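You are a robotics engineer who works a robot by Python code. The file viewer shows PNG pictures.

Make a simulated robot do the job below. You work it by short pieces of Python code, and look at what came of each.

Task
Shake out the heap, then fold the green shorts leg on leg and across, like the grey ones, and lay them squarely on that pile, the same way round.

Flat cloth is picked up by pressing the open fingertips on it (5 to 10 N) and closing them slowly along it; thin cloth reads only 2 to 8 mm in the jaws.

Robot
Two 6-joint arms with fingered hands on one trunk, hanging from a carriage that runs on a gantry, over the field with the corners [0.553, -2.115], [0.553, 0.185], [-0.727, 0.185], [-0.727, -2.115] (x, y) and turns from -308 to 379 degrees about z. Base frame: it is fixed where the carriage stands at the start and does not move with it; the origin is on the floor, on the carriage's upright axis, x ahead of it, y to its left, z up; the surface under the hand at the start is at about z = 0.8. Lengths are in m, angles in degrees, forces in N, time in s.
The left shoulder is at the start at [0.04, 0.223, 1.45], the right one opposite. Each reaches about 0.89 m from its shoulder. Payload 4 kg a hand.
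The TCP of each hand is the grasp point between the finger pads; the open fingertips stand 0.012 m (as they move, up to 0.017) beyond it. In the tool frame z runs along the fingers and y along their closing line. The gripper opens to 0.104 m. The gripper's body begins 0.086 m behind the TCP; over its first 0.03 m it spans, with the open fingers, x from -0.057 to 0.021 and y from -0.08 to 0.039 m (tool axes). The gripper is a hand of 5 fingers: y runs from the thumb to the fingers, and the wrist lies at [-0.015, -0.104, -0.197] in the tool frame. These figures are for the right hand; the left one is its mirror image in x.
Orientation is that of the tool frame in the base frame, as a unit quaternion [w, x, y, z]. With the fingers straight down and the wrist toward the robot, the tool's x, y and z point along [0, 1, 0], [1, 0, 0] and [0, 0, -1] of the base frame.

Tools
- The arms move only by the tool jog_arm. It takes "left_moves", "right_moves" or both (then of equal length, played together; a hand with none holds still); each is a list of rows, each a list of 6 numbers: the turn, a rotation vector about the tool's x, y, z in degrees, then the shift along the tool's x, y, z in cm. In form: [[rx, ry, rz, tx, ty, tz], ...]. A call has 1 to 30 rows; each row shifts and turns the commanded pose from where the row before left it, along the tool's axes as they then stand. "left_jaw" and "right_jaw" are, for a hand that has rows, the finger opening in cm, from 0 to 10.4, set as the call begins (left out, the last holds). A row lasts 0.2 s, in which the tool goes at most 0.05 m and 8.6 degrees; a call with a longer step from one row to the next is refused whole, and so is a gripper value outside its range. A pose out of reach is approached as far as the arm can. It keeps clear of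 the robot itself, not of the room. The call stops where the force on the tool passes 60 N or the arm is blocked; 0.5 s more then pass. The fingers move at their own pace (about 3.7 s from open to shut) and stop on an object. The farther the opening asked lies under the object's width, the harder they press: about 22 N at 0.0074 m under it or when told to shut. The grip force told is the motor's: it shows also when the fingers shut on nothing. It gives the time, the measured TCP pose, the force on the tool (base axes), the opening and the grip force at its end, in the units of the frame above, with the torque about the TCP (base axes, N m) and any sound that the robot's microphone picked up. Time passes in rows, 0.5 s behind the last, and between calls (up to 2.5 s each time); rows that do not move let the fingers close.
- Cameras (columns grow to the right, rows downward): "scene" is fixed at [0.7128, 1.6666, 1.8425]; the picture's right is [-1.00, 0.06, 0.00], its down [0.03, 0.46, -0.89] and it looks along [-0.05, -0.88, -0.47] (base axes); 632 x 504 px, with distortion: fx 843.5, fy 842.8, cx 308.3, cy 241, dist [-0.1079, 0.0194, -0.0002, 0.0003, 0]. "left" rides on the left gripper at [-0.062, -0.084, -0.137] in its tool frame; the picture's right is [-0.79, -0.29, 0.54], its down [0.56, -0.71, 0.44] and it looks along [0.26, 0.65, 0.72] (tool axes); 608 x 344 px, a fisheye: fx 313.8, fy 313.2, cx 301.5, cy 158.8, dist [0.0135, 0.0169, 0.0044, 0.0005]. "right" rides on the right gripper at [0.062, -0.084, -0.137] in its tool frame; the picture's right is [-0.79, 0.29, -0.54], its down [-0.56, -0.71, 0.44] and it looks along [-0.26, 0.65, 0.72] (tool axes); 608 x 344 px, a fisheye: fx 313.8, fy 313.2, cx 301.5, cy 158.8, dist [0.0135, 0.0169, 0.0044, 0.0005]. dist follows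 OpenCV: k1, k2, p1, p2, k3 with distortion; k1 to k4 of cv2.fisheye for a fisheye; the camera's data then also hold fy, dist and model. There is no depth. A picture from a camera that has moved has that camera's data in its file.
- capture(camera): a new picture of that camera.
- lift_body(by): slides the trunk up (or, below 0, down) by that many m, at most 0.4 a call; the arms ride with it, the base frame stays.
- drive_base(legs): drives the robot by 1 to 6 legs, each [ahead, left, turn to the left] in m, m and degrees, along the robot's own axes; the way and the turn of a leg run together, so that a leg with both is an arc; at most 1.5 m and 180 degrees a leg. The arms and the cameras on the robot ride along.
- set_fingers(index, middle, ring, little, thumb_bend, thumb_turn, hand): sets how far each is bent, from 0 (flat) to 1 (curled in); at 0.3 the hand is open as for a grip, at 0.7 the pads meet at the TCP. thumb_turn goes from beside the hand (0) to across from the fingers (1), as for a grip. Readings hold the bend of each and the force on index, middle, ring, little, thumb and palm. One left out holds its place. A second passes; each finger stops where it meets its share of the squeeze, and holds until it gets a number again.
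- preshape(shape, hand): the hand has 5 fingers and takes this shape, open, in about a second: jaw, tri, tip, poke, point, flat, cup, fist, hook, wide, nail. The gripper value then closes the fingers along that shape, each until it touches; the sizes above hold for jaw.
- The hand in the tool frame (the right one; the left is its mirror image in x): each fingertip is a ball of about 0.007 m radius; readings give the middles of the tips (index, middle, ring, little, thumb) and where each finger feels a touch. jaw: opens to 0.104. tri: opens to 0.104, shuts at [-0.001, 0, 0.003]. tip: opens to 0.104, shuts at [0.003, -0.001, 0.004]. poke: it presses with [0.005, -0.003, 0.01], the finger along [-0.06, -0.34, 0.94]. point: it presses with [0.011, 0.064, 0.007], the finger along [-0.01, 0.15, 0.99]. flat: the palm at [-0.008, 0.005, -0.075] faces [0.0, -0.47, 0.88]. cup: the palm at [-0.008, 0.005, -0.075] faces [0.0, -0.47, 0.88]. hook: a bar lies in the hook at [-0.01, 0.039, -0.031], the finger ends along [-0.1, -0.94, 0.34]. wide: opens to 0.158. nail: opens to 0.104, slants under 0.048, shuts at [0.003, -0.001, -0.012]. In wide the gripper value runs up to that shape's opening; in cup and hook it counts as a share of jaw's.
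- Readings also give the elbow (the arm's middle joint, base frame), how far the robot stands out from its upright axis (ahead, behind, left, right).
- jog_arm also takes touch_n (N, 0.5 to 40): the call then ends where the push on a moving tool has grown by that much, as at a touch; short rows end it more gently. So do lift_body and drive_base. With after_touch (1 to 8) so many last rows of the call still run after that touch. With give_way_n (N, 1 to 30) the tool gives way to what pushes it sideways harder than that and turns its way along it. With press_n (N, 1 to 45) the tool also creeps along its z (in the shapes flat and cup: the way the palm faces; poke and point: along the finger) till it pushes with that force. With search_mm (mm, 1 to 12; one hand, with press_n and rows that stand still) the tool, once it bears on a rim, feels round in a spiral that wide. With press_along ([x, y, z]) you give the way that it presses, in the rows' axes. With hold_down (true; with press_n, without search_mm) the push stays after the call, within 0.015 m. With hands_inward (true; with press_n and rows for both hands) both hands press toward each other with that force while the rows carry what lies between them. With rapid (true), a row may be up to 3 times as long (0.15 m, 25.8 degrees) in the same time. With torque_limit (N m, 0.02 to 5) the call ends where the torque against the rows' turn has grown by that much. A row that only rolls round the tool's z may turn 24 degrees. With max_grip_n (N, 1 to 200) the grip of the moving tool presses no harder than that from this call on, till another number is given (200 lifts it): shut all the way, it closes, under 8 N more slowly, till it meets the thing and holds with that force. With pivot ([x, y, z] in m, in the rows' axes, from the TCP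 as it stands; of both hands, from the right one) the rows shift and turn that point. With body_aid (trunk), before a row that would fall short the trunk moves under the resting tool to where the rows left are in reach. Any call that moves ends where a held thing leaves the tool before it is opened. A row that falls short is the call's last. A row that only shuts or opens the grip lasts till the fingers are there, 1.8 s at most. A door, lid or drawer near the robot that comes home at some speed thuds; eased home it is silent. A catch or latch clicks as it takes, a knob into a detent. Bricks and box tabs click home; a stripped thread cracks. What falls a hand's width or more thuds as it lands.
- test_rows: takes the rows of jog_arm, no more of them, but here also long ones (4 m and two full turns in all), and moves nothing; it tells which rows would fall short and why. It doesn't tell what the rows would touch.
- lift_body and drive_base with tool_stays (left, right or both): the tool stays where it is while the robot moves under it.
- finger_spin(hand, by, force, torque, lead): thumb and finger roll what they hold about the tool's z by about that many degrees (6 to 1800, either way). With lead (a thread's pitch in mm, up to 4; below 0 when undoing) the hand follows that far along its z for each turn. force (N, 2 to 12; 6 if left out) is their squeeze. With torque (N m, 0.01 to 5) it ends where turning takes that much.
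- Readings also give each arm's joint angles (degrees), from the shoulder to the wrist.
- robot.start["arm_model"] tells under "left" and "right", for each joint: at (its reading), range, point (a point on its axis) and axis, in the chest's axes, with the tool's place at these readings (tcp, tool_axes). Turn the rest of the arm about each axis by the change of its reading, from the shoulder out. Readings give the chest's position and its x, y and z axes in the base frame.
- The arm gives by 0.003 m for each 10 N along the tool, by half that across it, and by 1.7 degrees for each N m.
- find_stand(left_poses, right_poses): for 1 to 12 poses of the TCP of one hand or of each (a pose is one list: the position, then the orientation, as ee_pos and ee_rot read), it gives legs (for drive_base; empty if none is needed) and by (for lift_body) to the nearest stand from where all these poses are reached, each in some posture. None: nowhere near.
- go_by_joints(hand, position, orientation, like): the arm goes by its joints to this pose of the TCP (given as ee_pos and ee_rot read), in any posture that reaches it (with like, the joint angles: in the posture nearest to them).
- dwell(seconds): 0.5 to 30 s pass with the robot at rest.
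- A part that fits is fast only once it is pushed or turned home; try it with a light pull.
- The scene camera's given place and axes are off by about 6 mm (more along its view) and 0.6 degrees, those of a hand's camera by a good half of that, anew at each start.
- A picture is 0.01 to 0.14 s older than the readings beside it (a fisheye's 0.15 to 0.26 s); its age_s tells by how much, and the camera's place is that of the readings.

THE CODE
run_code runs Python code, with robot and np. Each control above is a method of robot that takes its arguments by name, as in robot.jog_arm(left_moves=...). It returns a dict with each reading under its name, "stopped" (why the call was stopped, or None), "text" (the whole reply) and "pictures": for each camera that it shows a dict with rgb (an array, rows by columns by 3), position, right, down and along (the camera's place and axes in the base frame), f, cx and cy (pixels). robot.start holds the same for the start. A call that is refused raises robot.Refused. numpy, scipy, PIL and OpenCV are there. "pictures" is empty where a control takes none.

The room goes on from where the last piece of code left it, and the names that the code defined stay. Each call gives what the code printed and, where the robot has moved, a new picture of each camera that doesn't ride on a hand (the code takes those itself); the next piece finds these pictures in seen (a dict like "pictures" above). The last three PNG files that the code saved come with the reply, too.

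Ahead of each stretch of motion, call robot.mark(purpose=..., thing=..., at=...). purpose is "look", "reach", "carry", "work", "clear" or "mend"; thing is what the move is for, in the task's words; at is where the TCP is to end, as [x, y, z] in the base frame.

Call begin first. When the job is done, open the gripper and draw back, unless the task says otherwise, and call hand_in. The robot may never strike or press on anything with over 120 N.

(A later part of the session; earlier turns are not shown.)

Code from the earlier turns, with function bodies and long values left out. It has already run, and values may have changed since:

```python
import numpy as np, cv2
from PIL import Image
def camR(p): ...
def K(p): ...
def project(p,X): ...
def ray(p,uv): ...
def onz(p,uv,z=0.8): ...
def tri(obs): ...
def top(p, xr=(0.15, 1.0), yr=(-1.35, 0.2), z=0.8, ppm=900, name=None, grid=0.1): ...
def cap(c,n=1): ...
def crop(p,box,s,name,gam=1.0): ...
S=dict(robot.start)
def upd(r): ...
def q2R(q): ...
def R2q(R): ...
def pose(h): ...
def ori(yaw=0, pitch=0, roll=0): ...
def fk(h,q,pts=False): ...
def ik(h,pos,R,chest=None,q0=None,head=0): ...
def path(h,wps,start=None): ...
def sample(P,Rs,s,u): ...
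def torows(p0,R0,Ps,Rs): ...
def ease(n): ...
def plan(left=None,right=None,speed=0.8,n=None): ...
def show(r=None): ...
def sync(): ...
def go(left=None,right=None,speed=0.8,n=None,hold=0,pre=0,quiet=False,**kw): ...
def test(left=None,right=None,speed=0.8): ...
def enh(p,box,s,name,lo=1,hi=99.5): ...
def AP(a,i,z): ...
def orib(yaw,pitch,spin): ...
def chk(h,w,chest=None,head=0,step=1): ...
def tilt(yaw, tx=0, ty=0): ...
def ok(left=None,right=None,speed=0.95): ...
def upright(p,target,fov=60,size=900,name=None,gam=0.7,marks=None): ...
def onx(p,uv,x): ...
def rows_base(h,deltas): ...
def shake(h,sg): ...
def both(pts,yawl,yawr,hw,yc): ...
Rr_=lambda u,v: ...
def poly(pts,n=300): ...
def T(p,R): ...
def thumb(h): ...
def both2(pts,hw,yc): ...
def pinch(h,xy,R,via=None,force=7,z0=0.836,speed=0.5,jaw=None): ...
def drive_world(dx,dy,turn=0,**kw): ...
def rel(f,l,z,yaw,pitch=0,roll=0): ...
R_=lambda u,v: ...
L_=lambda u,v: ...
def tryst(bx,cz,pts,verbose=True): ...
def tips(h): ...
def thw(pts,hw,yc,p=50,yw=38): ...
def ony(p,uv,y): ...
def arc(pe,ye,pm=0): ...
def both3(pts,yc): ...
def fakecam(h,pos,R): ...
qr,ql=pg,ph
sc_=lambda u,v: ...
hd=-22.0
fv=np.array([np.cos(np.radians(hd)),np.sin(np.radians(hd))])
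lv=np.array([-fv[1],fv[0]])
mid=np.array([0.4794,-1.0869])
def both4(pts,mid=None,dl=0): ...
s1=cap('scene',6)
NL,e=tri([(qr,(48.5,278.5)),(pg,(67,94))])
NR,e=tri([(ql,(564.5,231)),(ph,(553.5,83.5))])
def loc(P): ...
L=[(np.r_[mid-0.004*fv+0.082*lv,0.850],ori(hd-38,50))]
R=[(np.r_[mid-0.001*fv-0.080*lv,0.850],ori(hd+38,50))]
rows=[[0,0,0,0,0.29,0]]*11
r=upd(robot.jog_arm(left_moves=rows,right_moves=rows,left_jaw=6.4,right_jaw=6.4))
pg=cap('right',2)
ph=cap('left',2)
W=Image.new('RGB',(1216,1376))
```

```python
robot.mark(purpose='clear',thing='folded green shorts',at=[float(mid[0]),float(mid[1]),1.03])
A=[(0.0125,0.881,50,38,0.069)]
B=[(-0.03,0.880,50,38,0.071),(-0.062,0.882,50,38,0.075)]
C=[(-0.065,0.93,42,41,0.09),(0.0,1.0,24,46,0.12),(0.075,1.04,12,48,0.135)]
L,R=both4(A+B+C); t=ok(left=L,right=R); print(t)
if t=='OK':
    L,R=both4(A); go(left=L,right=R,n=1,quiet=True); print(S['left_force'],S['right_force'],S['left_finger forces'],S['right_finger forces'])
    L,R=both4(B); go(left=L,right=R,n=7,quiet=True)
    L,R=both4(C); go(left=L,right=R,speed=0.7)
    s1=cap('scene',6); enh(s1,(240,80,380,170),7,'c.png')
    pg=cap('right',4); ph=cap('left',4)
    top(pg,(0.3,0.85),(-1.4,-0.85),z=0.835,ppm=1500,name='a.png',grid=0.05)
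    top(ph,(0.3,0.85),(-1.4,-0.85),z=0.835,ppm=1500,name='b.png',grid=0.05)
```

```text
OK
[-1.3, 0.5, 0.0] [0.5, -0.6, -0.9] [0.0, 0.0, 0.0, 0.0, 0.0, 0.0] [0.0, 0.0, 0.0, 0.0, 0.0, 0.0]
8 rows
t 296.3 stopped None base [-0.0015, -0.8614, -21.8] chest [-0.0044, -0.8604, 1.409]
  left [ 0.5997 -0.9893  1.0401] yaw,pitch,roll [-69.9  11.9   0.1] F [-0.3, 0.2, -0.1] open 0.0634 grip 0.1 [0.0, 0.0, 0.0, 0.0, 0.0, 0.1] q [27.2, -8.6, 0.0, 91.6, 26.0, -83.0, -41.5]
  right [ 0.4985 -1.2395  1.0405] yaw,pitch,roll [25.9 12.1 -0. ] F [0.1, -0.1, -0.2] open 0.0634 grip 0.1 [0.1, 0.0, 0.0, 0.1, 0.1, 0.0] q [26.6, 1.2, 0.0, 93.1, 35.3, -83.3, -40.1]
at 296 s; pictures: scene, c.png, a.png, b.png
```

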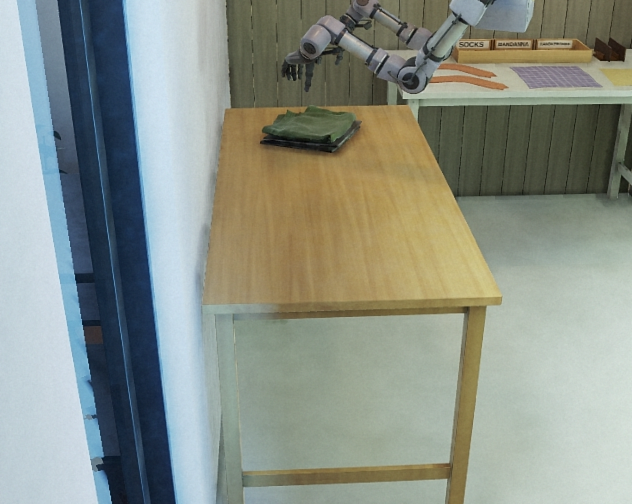

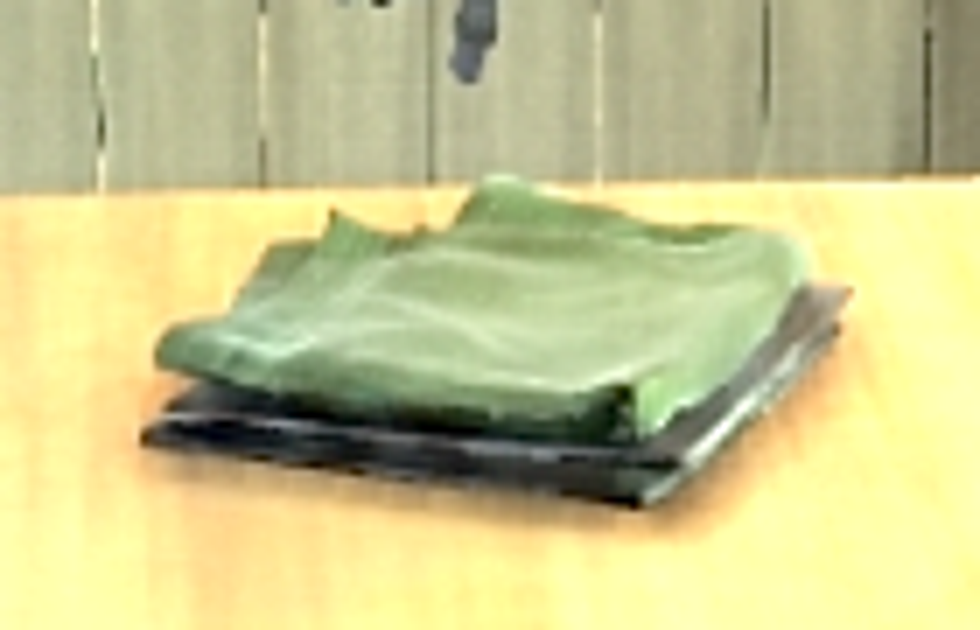

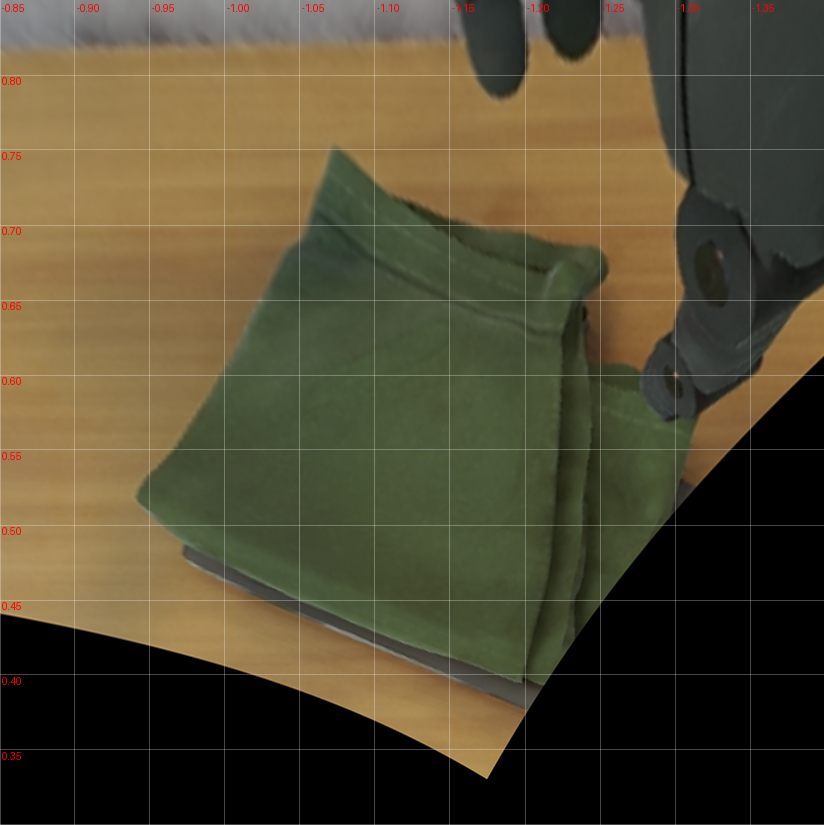

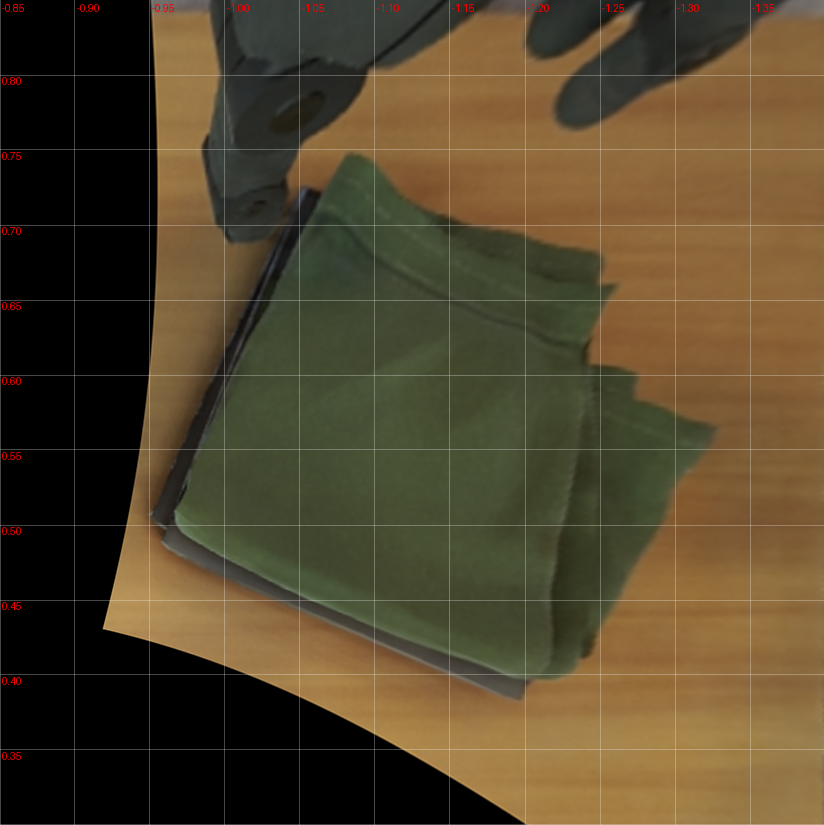

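```python
def px(p,c,r,z=0.835): return project(p,np.array([[0.85-r/1500,-0.85-c/1500,z]]))[0]
for nm,a,b in (('green far-left',(335,147),(352,153)),('green far-right lower',(598,247),(600,253)),('green fold-left',(138,495),(176,515)),('green fold-right(top half)',(523,682),(535,677)),('grey NL',(183,555),(161,541))):
    X,e=tri([(pg,px(pg,*a)),(ph,px(ph,*b))]); print(nm,loc(X),e)
print('grey NR',loc(onz(ph,px(ph,522,700),0.82)[0]),'grey far-left',loc(onz(ph,px(ph,303,187),0.815)[0]))
enh(pg,(0,0,608,344),2,'a.png'); enh(ph,(0,0,608,344),2,'b.png')
crop(s1,(245,95,375,165),9,'c.png',0.8)
```

```text
green far-left [0.238 0.105 0.846] [array([ 0.1, -0.1]), array([0.1, 0.1])]
green far-right lower [ 0.247 -0.074  0.838] [array([-0.8,  0.3]), array([-0.7, -0.3])]
green fold-left [-0.02   0.125  0.859] [array([-1. , -0.1]), array([-1.5, -0.3])]
green fold-right(top half) [-0.033 -0.136  0.841] [array([ 3.2, -0.6]), array([ 2.3, -0.1])]
grey NL [-0.041  0.121  0.819] [array([1.2, 0. ]), array([1.7, 0.3])]
grey NR [-0.048 -0.154  0.82 ] grey far-left [0.231 0.121 0.815]
at 296 s; pictures: a.png, b.png, c.png
```

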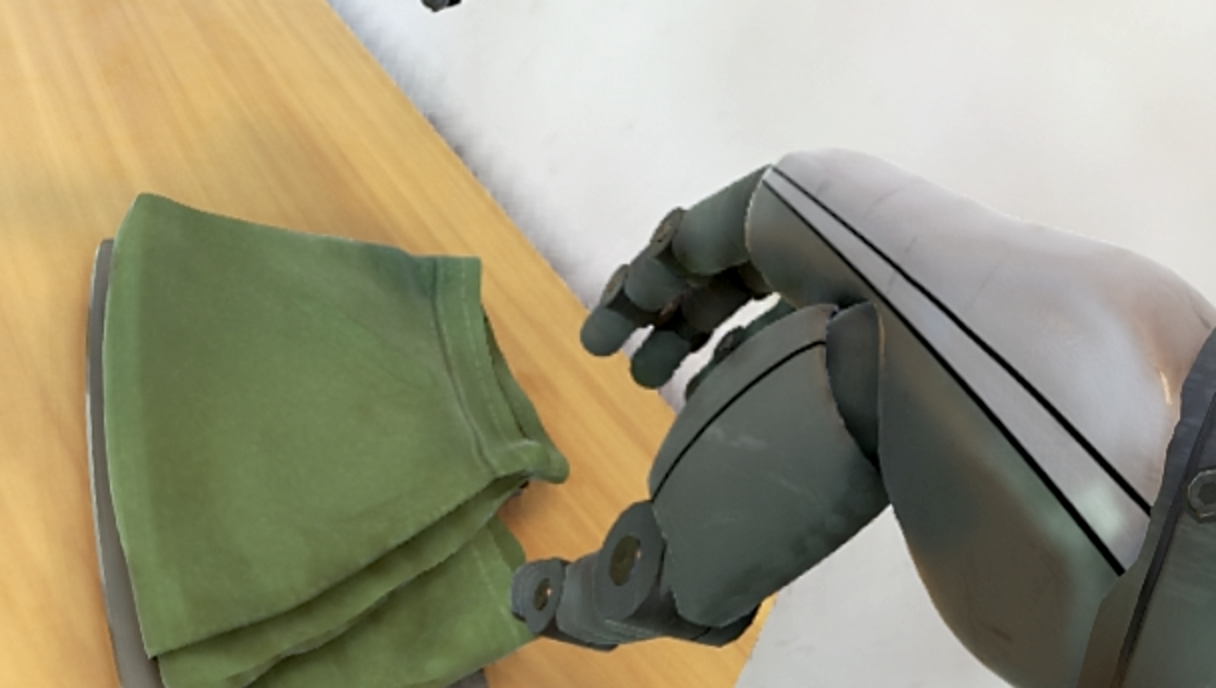

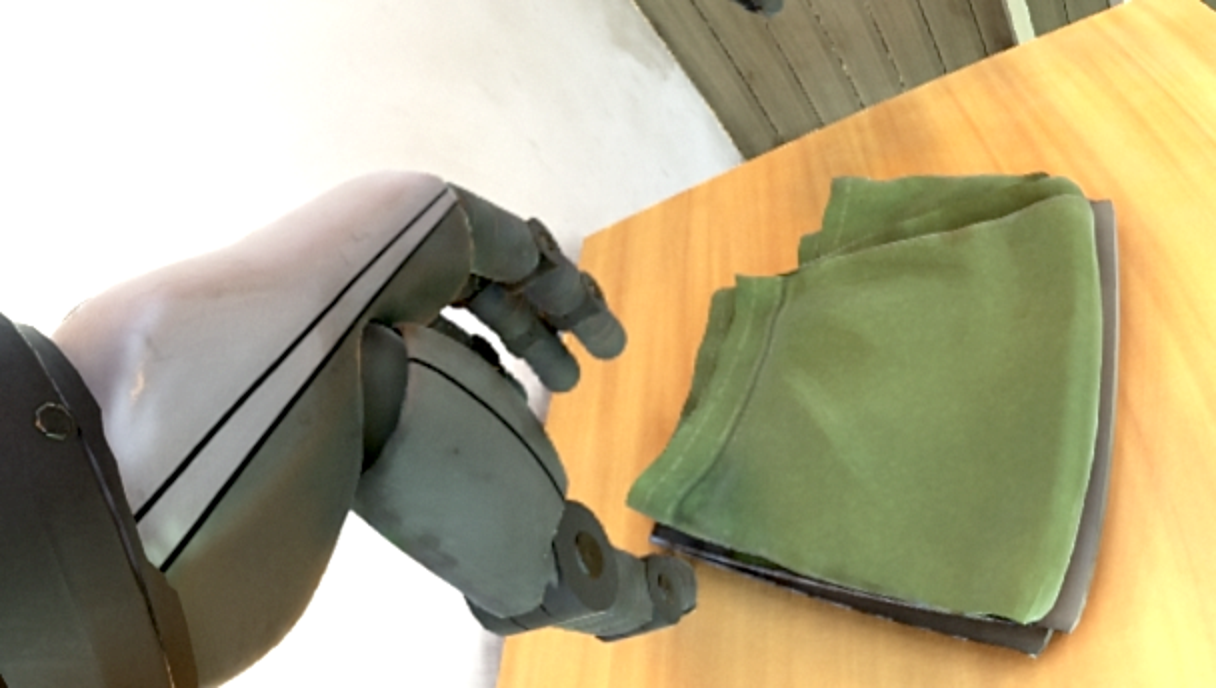

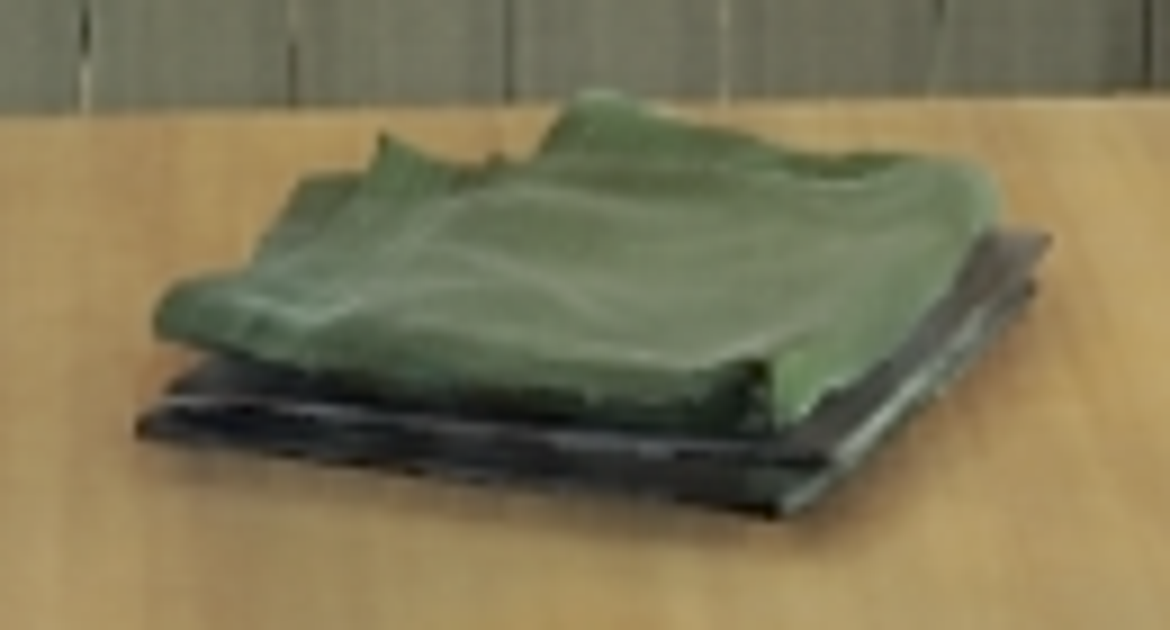

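Request:
hand_in()

```text
Handed in.
```

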